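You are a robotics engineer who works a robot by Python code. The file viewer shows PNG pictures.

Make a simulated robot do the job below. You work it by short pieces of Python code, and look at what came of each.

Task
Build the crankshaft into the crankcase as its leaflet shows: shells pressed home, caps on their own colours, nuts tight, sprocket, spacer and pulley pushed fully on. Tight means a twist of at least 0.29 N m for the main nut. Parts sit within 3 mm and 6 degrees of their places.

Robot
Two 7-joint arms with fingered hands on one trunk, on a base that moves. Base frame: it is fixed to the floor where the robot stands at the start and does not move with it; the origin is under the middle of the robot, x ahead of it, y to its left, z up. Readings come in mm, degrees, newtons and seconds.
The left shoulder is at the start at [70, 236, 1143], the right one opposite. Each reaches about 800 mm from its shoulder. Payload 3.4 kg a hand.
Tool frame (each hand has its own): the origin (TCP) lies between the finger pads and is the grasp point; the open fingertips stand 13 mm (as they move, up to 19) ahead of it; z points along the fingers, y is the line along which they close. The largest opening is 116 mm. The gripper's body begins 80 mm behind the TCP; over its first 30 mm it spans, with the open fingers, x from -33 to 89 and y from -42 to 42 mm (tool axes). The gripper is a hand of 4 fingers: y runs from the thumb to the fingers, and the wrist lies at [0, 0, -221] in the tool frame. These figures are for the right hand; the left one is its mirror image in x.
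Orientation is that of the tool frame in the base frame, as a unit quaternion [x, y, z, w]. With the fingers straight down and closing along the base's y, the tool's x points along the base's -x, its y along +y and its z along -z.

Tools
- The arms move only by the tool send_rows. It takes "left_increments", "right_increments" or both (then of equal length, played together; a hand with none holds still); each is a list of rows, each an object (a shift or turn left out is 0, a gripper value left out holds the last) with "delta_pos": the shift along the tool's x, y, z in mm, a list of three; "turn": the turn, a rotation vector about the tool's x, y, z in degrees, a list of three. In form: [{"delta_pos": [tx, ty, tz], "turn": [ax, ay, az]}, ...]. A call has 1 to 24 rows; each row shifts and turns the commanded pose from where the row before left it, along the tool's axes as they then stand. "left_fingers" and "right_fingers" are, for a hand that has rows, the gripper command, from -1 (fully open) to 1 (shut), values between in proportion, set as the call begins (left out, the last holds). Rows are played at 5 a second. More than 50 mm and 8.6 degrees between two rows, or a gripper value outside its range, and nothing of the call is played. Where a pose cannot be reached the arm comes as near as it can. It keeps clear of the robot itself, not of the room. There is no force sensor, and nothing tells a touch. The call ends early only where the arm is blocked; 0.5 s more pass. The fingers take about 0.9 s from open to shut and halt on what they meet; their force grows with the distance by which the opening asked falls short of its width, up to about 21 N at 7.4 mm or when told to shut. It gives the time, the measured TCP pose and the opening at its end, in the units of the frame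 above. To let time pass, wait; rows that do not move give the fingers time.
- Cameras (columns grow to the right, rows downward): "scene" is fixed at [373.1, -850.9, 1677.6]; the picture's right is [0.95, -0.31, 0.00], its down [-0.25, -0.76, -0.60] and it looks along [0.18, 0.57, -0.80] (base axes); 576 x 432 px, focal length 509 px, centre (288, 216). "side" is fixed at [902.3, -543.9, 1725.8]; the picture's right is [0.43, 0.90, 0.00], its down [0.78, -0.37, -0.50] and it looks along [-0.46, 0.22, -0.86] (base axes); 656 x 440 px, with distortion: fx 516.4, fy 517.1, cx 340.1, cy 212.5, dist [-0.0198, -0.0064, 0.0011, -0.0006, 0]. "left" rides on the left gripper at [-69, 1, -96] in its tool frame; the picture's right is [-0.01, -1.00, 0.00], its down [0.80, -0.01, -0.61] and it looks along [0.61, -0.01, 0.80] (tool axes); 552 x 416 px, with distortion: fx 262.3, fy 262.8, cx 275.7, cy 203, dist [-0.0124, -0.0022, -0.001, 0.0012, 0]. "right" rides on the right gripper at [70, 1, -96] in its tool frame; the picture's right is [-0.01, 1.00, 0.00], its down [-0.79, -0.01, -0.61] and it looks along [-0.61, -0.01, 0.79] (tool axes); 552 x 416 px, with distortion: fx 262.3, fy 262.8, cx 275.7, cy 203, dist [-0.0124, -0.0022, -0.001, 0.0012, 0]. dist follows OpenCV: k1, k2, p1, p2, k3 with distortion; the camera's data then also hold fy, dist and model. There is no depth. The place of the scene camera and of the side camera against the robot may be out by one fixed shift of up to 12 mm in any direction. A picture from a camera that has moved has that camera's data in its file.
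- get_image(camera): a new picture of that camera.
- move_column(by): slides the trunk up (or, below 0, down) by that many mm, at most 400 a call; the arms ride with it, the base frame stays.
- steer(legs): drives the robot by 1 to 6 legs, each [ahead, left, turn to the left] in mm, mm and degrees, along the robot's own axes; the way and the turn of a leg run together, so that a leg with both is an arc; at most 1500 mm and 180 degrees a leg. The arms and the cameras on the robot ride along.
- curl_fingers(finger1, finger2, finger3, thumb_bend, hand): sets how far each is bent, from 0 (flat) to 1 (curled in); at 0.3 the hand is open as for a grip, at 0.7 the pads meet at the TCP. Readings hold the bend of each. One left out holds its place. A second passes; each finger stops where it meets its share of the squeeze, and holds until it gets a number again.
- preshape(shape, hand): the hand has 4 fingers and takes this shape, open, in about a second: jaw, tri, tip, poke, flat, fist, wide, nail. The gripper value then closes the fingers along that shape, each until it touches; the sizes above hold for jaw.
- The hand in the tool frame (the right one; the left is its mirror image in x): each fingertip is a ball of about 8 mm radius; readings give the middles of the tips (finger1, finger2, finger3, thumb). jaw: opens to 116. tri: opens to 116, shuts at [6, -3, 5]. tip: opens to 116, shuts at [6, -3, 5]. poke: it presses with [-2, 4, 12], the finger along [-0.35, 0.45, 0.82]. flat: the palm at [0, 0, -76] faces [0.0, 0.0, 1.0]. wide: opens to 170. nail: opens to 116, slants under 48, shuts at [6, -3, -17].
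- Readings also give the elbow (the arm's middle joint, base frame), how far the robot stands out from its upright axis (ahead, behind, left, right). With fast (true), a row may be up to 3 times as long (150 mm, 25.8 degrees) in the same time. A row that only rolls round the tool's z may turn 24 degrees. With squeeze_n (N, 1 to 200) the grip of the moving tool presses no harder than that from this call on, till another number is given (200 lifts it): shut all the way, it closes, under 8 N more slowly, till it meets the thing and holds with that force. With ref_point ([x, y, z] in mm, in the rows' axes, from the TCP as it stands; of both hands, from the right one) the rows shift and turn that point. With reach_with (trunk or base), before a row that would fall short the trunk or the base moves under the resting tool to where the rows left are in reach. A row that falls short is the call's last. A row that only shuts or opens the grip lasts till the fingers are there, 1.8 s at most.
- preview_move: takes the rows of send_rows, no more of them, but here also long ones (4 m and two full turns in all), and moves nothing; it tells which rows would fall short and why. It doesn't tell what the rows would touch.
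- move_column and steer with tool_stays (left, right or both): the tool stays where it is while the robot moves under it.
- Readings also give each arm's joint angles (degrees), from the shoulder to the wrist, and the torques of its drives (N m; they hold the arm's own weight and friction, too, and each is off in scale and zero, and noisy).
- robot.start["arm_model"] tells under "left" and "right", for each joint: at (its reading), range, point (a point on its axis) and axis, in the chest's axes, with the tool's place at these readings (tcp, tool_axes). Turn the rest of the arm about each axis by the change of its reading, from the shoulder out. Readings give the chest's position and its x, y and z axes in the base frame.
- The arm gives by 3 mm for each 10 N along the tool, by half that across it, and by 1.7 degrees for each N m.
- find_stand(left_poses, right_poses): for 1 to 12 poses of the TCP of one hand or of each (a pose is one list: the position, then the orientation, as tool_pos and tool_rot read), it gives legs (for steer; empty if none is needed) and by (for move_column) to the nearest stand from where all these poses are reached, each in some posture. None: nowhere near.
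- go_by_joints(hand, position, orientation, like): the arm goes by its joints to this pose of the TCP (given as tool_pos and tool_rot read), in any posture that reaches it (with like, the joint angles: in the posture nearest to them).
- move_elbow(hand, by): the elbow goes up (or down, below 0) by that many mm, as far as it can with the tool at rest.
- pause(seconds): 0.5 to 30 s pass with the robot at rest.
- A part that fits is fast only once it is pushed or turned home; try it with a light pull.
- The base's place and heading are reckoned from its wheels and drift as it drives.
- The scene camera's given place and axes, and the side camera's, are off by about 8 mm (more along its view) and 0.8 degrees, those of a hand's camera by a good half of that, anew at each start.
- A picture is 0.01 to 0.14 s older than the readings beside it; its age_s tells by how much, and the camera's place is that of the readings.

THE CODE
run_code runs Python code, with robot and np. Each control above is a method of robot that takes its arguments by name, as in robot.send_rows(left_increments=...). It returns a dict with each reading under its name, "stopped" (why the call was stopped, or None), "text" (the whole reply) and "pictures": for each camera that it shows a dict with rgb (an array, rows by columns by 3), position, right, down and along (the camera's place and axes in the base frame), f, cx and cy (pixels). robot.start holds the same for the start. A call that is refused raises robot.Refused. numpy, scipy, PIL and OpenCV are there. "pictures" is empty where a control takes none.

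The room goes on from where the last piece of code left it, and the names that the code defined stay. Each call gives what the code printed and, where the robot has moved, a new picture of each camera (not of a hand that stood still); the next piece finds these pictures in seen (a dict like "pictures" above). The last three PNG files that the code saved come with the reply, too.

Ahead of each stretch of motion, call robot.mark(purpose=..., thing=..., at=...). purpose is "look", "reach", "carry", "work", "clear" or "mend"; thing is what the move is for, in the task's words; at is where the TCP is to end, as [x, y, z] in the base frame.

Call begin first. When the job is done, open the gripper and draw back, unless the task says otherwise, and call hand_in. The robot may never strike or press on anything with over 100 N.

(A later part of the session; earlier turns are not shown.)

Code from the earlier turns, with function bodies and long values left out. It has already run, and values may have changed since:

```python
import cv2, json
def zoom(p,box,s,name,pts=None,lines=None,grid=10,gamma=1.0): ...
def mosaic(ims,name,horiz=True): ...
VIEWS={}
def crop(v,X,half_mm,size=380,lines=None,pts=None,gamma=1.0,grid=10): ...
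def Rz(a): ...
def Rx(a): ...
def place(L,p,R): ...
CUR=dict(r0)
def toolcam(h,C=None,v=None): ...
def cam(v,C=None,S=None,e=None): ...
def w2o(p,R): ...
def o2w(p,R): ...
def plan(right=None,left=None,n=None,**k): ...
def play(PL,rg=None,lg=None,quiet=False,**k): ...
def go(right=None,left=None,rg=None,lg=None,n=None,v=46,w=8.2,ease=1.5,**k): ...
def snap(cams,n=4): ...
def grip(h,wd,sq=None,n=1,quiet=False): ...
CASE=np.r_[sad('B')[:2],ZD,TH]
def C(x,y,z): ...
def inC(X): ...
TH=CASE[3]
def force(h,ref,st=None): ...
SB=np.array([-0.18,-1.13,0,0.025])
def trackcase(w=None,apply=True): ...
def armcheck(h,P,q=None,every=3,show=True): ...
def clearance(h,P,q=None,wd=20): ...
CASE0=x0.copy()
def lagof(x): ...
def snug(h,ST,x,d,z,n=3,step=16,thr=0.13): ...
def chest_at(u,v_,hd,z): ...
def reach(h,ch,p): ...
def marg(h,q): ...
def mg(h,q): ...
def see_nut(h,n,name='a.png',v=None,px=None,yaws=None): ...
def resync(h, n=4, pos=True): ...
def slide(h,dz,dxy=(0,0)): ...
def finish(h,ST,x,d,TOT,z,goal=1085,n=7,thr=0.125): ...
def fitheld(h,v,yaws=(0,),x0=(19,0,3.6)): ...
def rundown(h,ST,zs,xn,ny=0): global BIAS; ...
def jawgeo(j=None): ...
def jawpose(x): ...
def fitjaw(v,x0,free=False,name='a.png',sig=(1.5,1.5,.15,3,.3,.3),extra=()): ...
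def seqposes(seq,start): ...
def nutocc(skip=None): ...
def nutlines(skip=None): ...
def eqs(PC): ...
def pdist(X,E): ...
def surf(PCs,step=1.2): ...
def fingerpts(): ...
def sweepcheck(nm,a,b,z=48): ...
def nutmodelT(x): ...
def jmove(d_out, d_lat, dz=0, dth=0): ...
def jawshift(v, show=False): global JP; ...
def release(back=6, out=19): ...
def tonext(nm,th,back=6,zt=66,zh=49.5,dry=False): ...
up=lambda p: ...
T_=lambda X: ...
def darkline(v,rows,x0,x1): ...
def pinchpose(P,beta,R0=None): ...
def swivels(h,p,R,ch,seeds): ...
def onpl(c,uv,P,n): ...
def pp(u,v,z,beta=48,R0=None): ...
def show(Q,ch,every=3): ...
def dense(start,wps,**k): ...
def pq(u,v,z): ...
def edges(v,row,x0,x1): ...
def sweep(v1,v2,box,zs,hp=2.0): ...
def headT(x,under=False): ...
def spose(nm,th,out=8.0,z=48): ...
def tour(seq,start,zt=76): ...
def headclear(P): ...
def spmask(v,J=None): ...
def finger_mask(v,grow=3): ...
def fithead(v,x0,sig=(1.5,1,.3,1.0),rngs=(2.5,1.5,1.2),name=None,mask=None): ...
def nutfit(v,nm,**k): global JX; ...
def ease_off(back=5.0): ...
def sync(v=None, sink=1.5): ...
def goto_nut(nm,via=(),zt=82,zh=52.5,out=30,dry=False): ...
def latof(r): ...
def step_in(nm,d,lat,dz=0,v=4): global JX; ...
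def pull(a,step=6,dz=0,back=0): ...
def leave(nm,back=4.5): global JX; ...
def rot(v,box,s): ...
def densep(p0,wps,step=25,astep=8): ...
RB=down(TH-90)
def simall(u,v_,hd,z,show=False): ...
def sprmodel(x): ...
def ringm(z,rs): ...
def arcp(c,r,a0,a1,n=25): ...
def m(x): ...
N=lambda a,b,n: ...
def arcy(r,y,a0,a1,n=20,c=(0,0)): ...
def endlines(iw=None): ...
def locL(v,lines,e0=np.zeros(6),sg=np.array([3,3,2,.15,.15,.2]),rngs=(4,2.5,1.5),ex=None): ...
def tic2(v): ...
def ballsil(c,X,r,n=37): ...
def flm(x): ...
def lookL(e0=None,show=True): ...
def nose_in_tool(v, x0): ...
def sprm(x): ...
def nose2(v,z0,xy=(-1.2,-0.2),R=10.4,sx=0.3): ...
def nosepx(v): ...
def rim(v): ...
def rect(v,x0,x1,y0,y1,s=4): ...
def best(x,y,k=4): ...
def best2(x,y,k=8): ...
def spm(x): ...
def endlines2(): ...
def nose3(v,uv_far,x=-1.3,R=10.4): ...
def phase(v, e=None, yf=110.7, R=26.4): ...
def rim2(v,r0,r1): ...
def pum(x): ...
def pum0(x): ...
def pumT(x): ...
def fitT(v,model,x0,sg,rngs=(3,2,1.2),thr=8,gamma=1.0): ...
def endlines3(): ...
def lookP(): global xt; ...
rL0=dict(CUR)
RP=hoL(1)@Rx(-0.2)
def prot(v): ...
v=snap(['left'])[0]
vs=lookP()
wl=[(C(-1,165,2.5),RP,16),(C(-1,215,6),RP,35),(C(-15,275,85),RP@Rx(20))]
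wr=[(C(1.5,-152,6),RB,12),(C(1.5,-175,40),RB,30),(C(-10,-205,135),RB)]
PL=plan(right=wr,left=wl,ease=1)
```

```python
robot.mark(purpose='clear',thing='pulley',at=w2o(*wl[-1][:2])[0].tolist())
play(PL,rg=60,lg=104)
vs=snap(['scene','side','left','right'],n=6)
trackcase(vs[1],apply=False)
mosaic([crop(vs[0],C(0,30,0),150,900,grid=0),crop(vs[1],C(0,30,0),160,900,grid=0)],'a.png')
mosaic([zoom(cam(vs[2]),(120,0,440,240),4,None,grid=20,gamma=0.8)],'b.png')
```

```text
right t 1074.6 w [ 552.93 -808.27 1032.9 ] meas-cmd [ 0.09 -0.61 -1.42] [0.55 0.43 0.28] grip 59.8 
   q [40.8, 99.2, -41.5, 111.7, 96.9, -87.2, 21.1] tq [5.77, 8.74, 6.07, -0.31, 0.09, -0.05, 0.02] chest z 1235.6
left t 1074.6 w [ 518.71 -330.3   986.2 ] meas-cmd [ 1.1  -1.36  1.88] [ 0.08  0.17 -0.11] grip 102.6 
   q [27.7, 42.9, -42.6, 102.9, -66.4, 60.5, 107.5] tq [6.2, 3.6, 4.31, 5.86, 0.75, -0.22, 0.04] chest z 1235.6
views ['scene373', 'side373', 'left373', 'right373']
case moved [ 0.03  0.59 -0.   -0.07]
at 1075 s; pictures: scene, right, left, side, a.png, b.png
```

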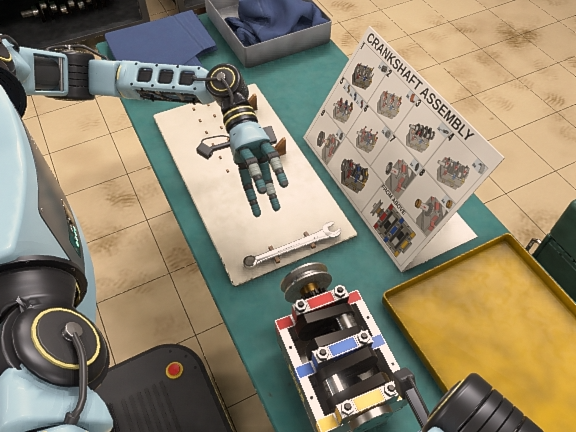

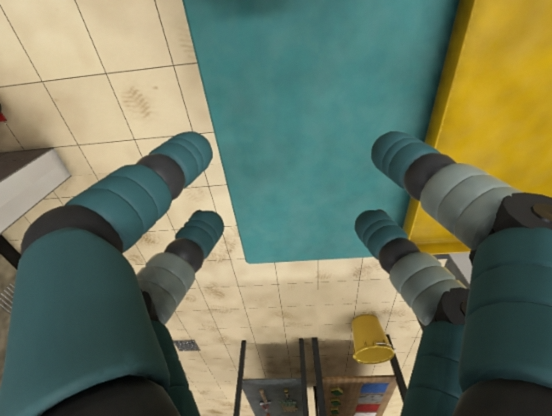

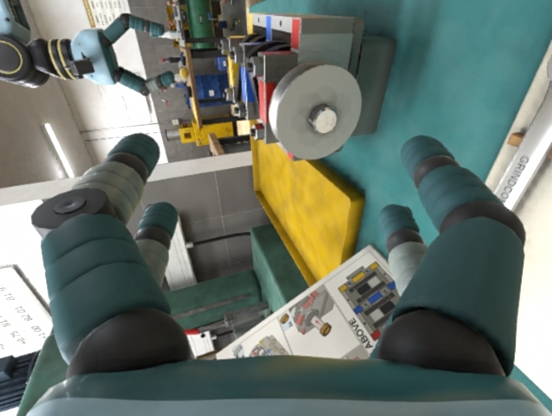

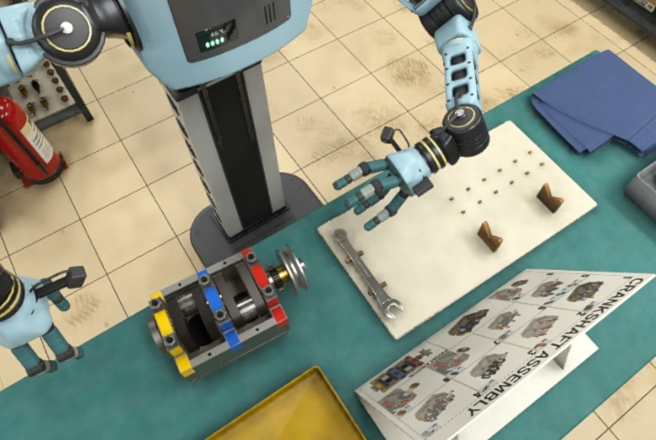

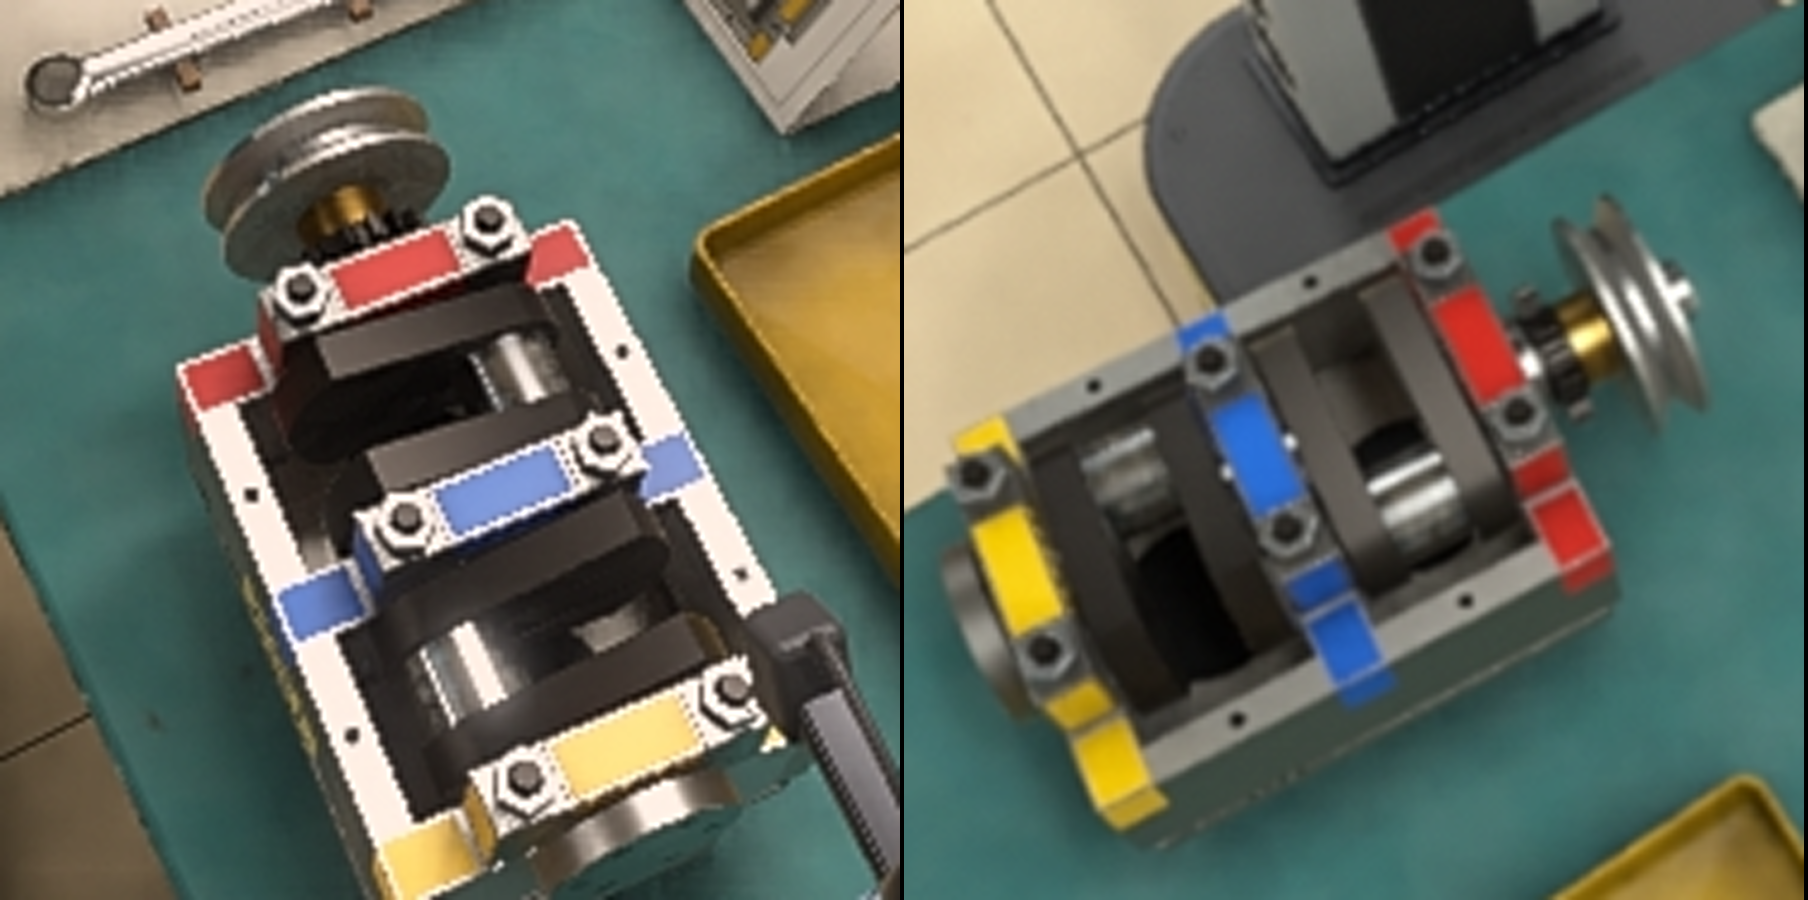

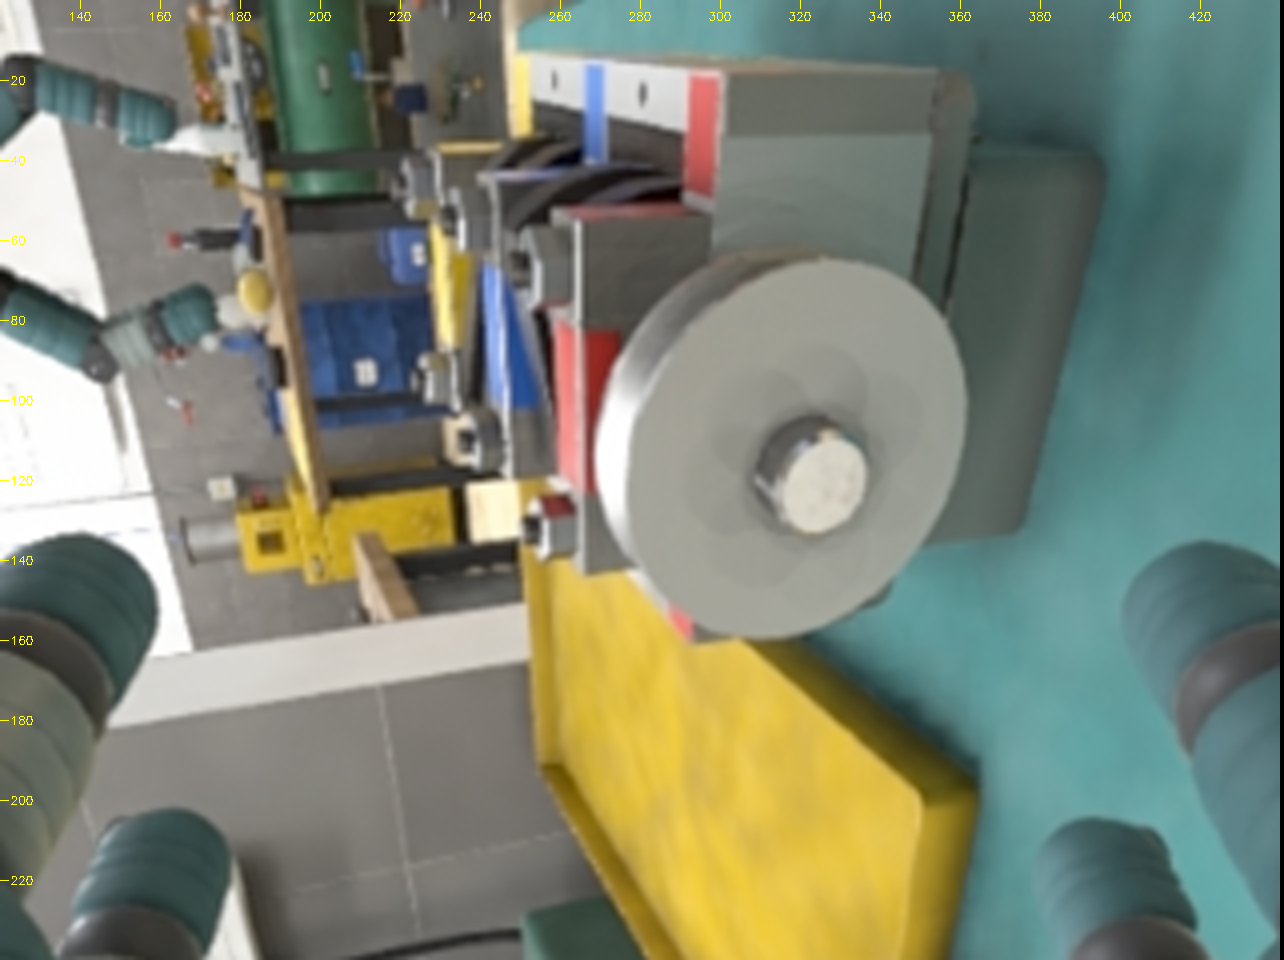

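```python
def stack(c):
    L=[]
    for r,y in ((26.4,102.8),(26.4,110.8),(16.5,113.8),(43.6,127.8),(43.6,149.8),(10.4,162.0)):
        L.append(arcy(r,y,-20,150,30,c=(-.12,-.6)))
    return place(L,CASE[:3]+SB[:3]+[0,0.6,0],Rz(TH))
mosaic([crop('side373',C(0,130,0),62,800,lines=stack(None)),crop('side372',C(0,130,0),62,800,lines=stack(None))],'a.png')
f=lambda im:cv2.resize(im,None,fx=1.35,fy=1.35,interpolation=cv2.INTER_CUBIC)
mosaic([mosaic([f(robot.start['pictures'][k]['rgb']) for k in ('scene','side')],None),mosaic([f(VIEWS[k+'373']['pic']['rgb']) for k in ('scene','side')],None)],'b.png',horiz=False)
print('case shift',CASE-np.r_[CASE0[:2],CASE[2],CASE0[-1]])
```

```text
case shift [-16.72   2.55   0.    -3.81]
at 1075 s; pictures: a.png, b.png
```

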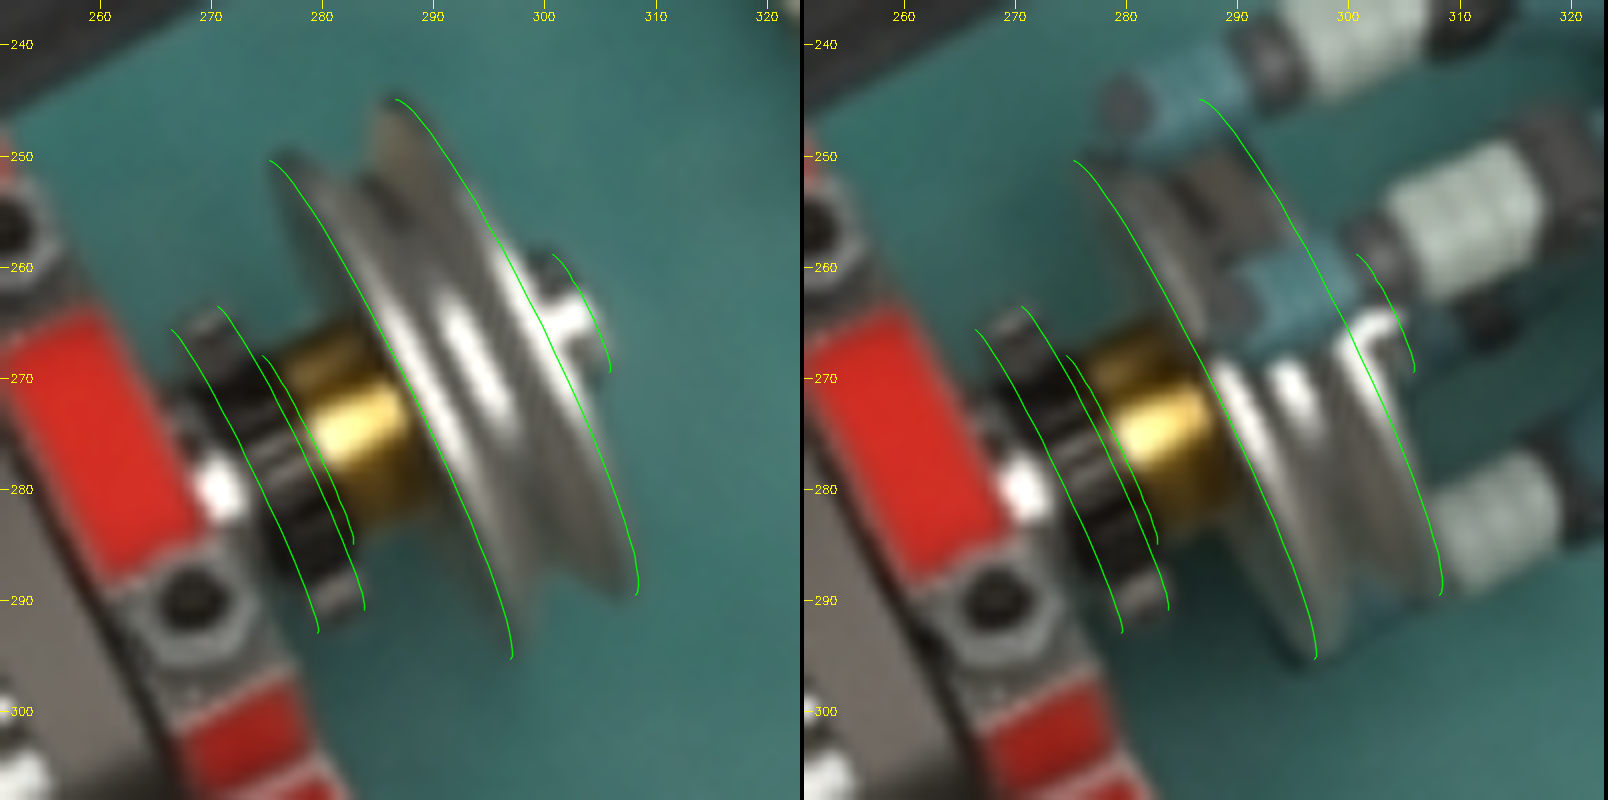

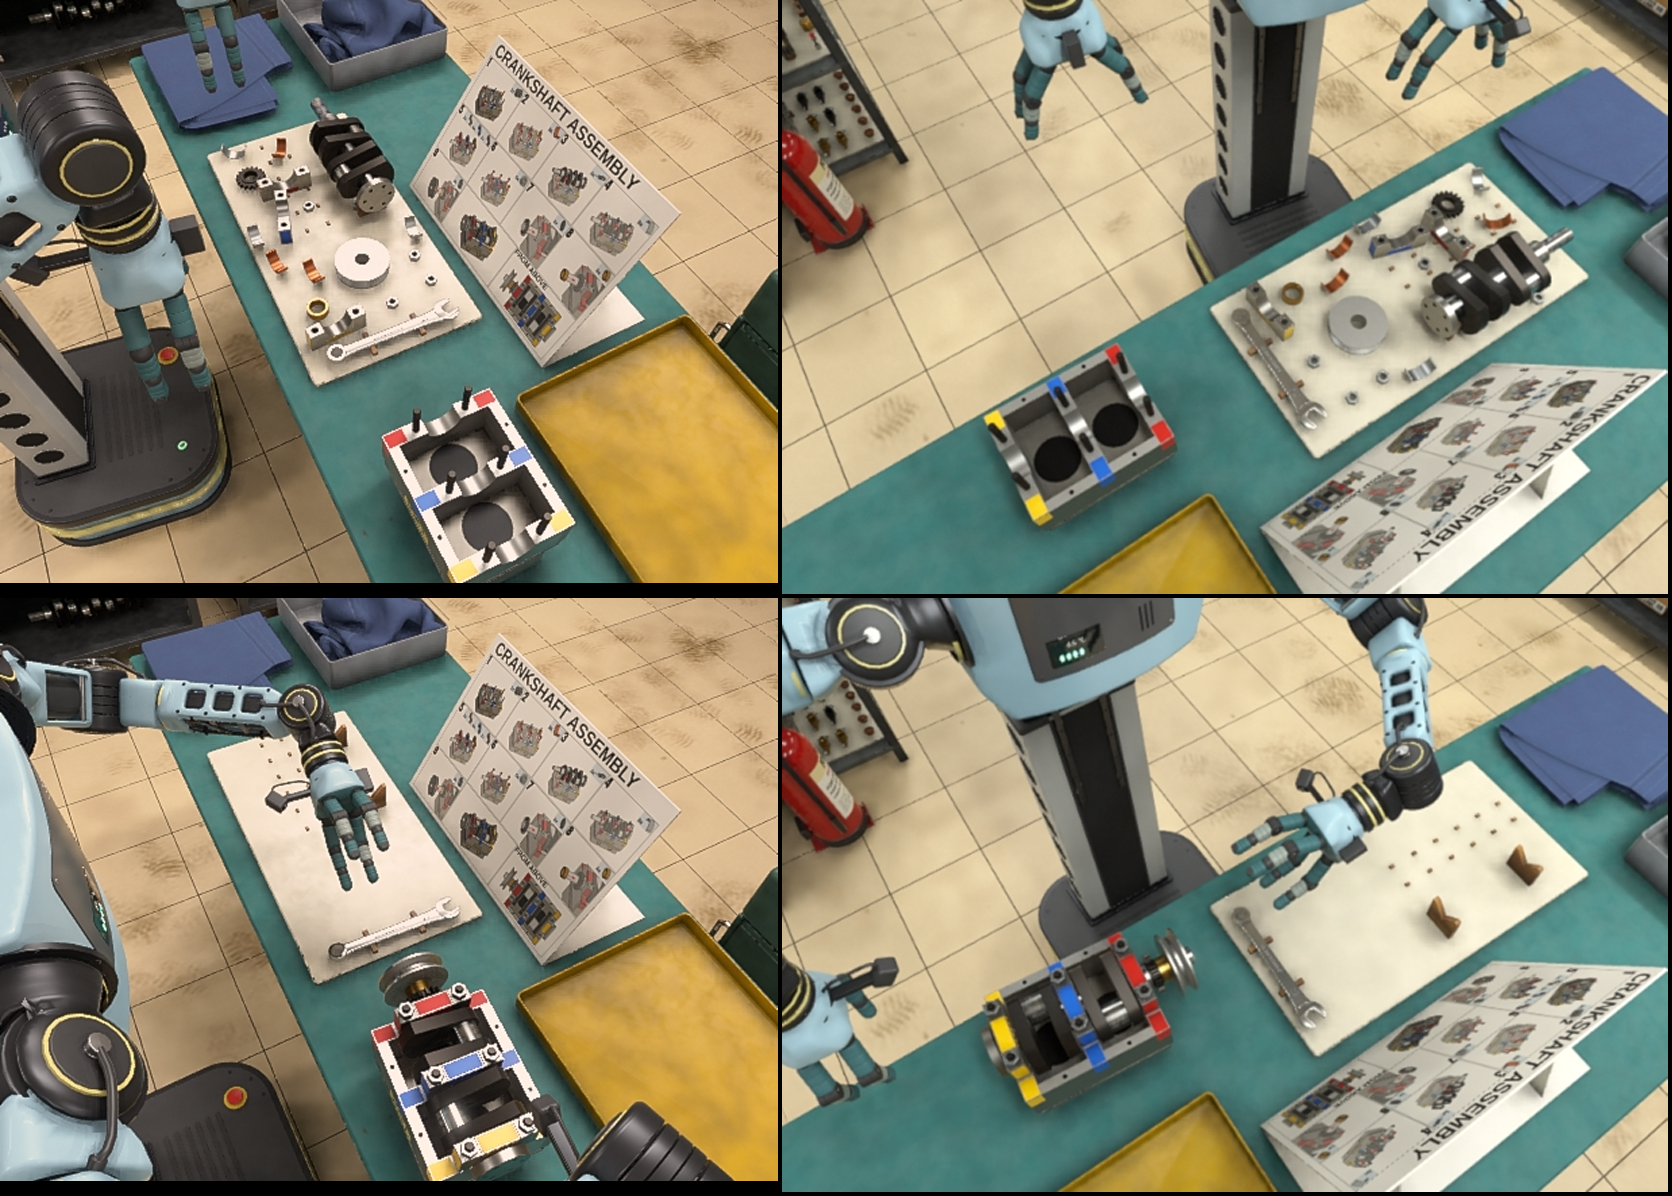

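Request:
hand_in()

```text
Handed in.
```

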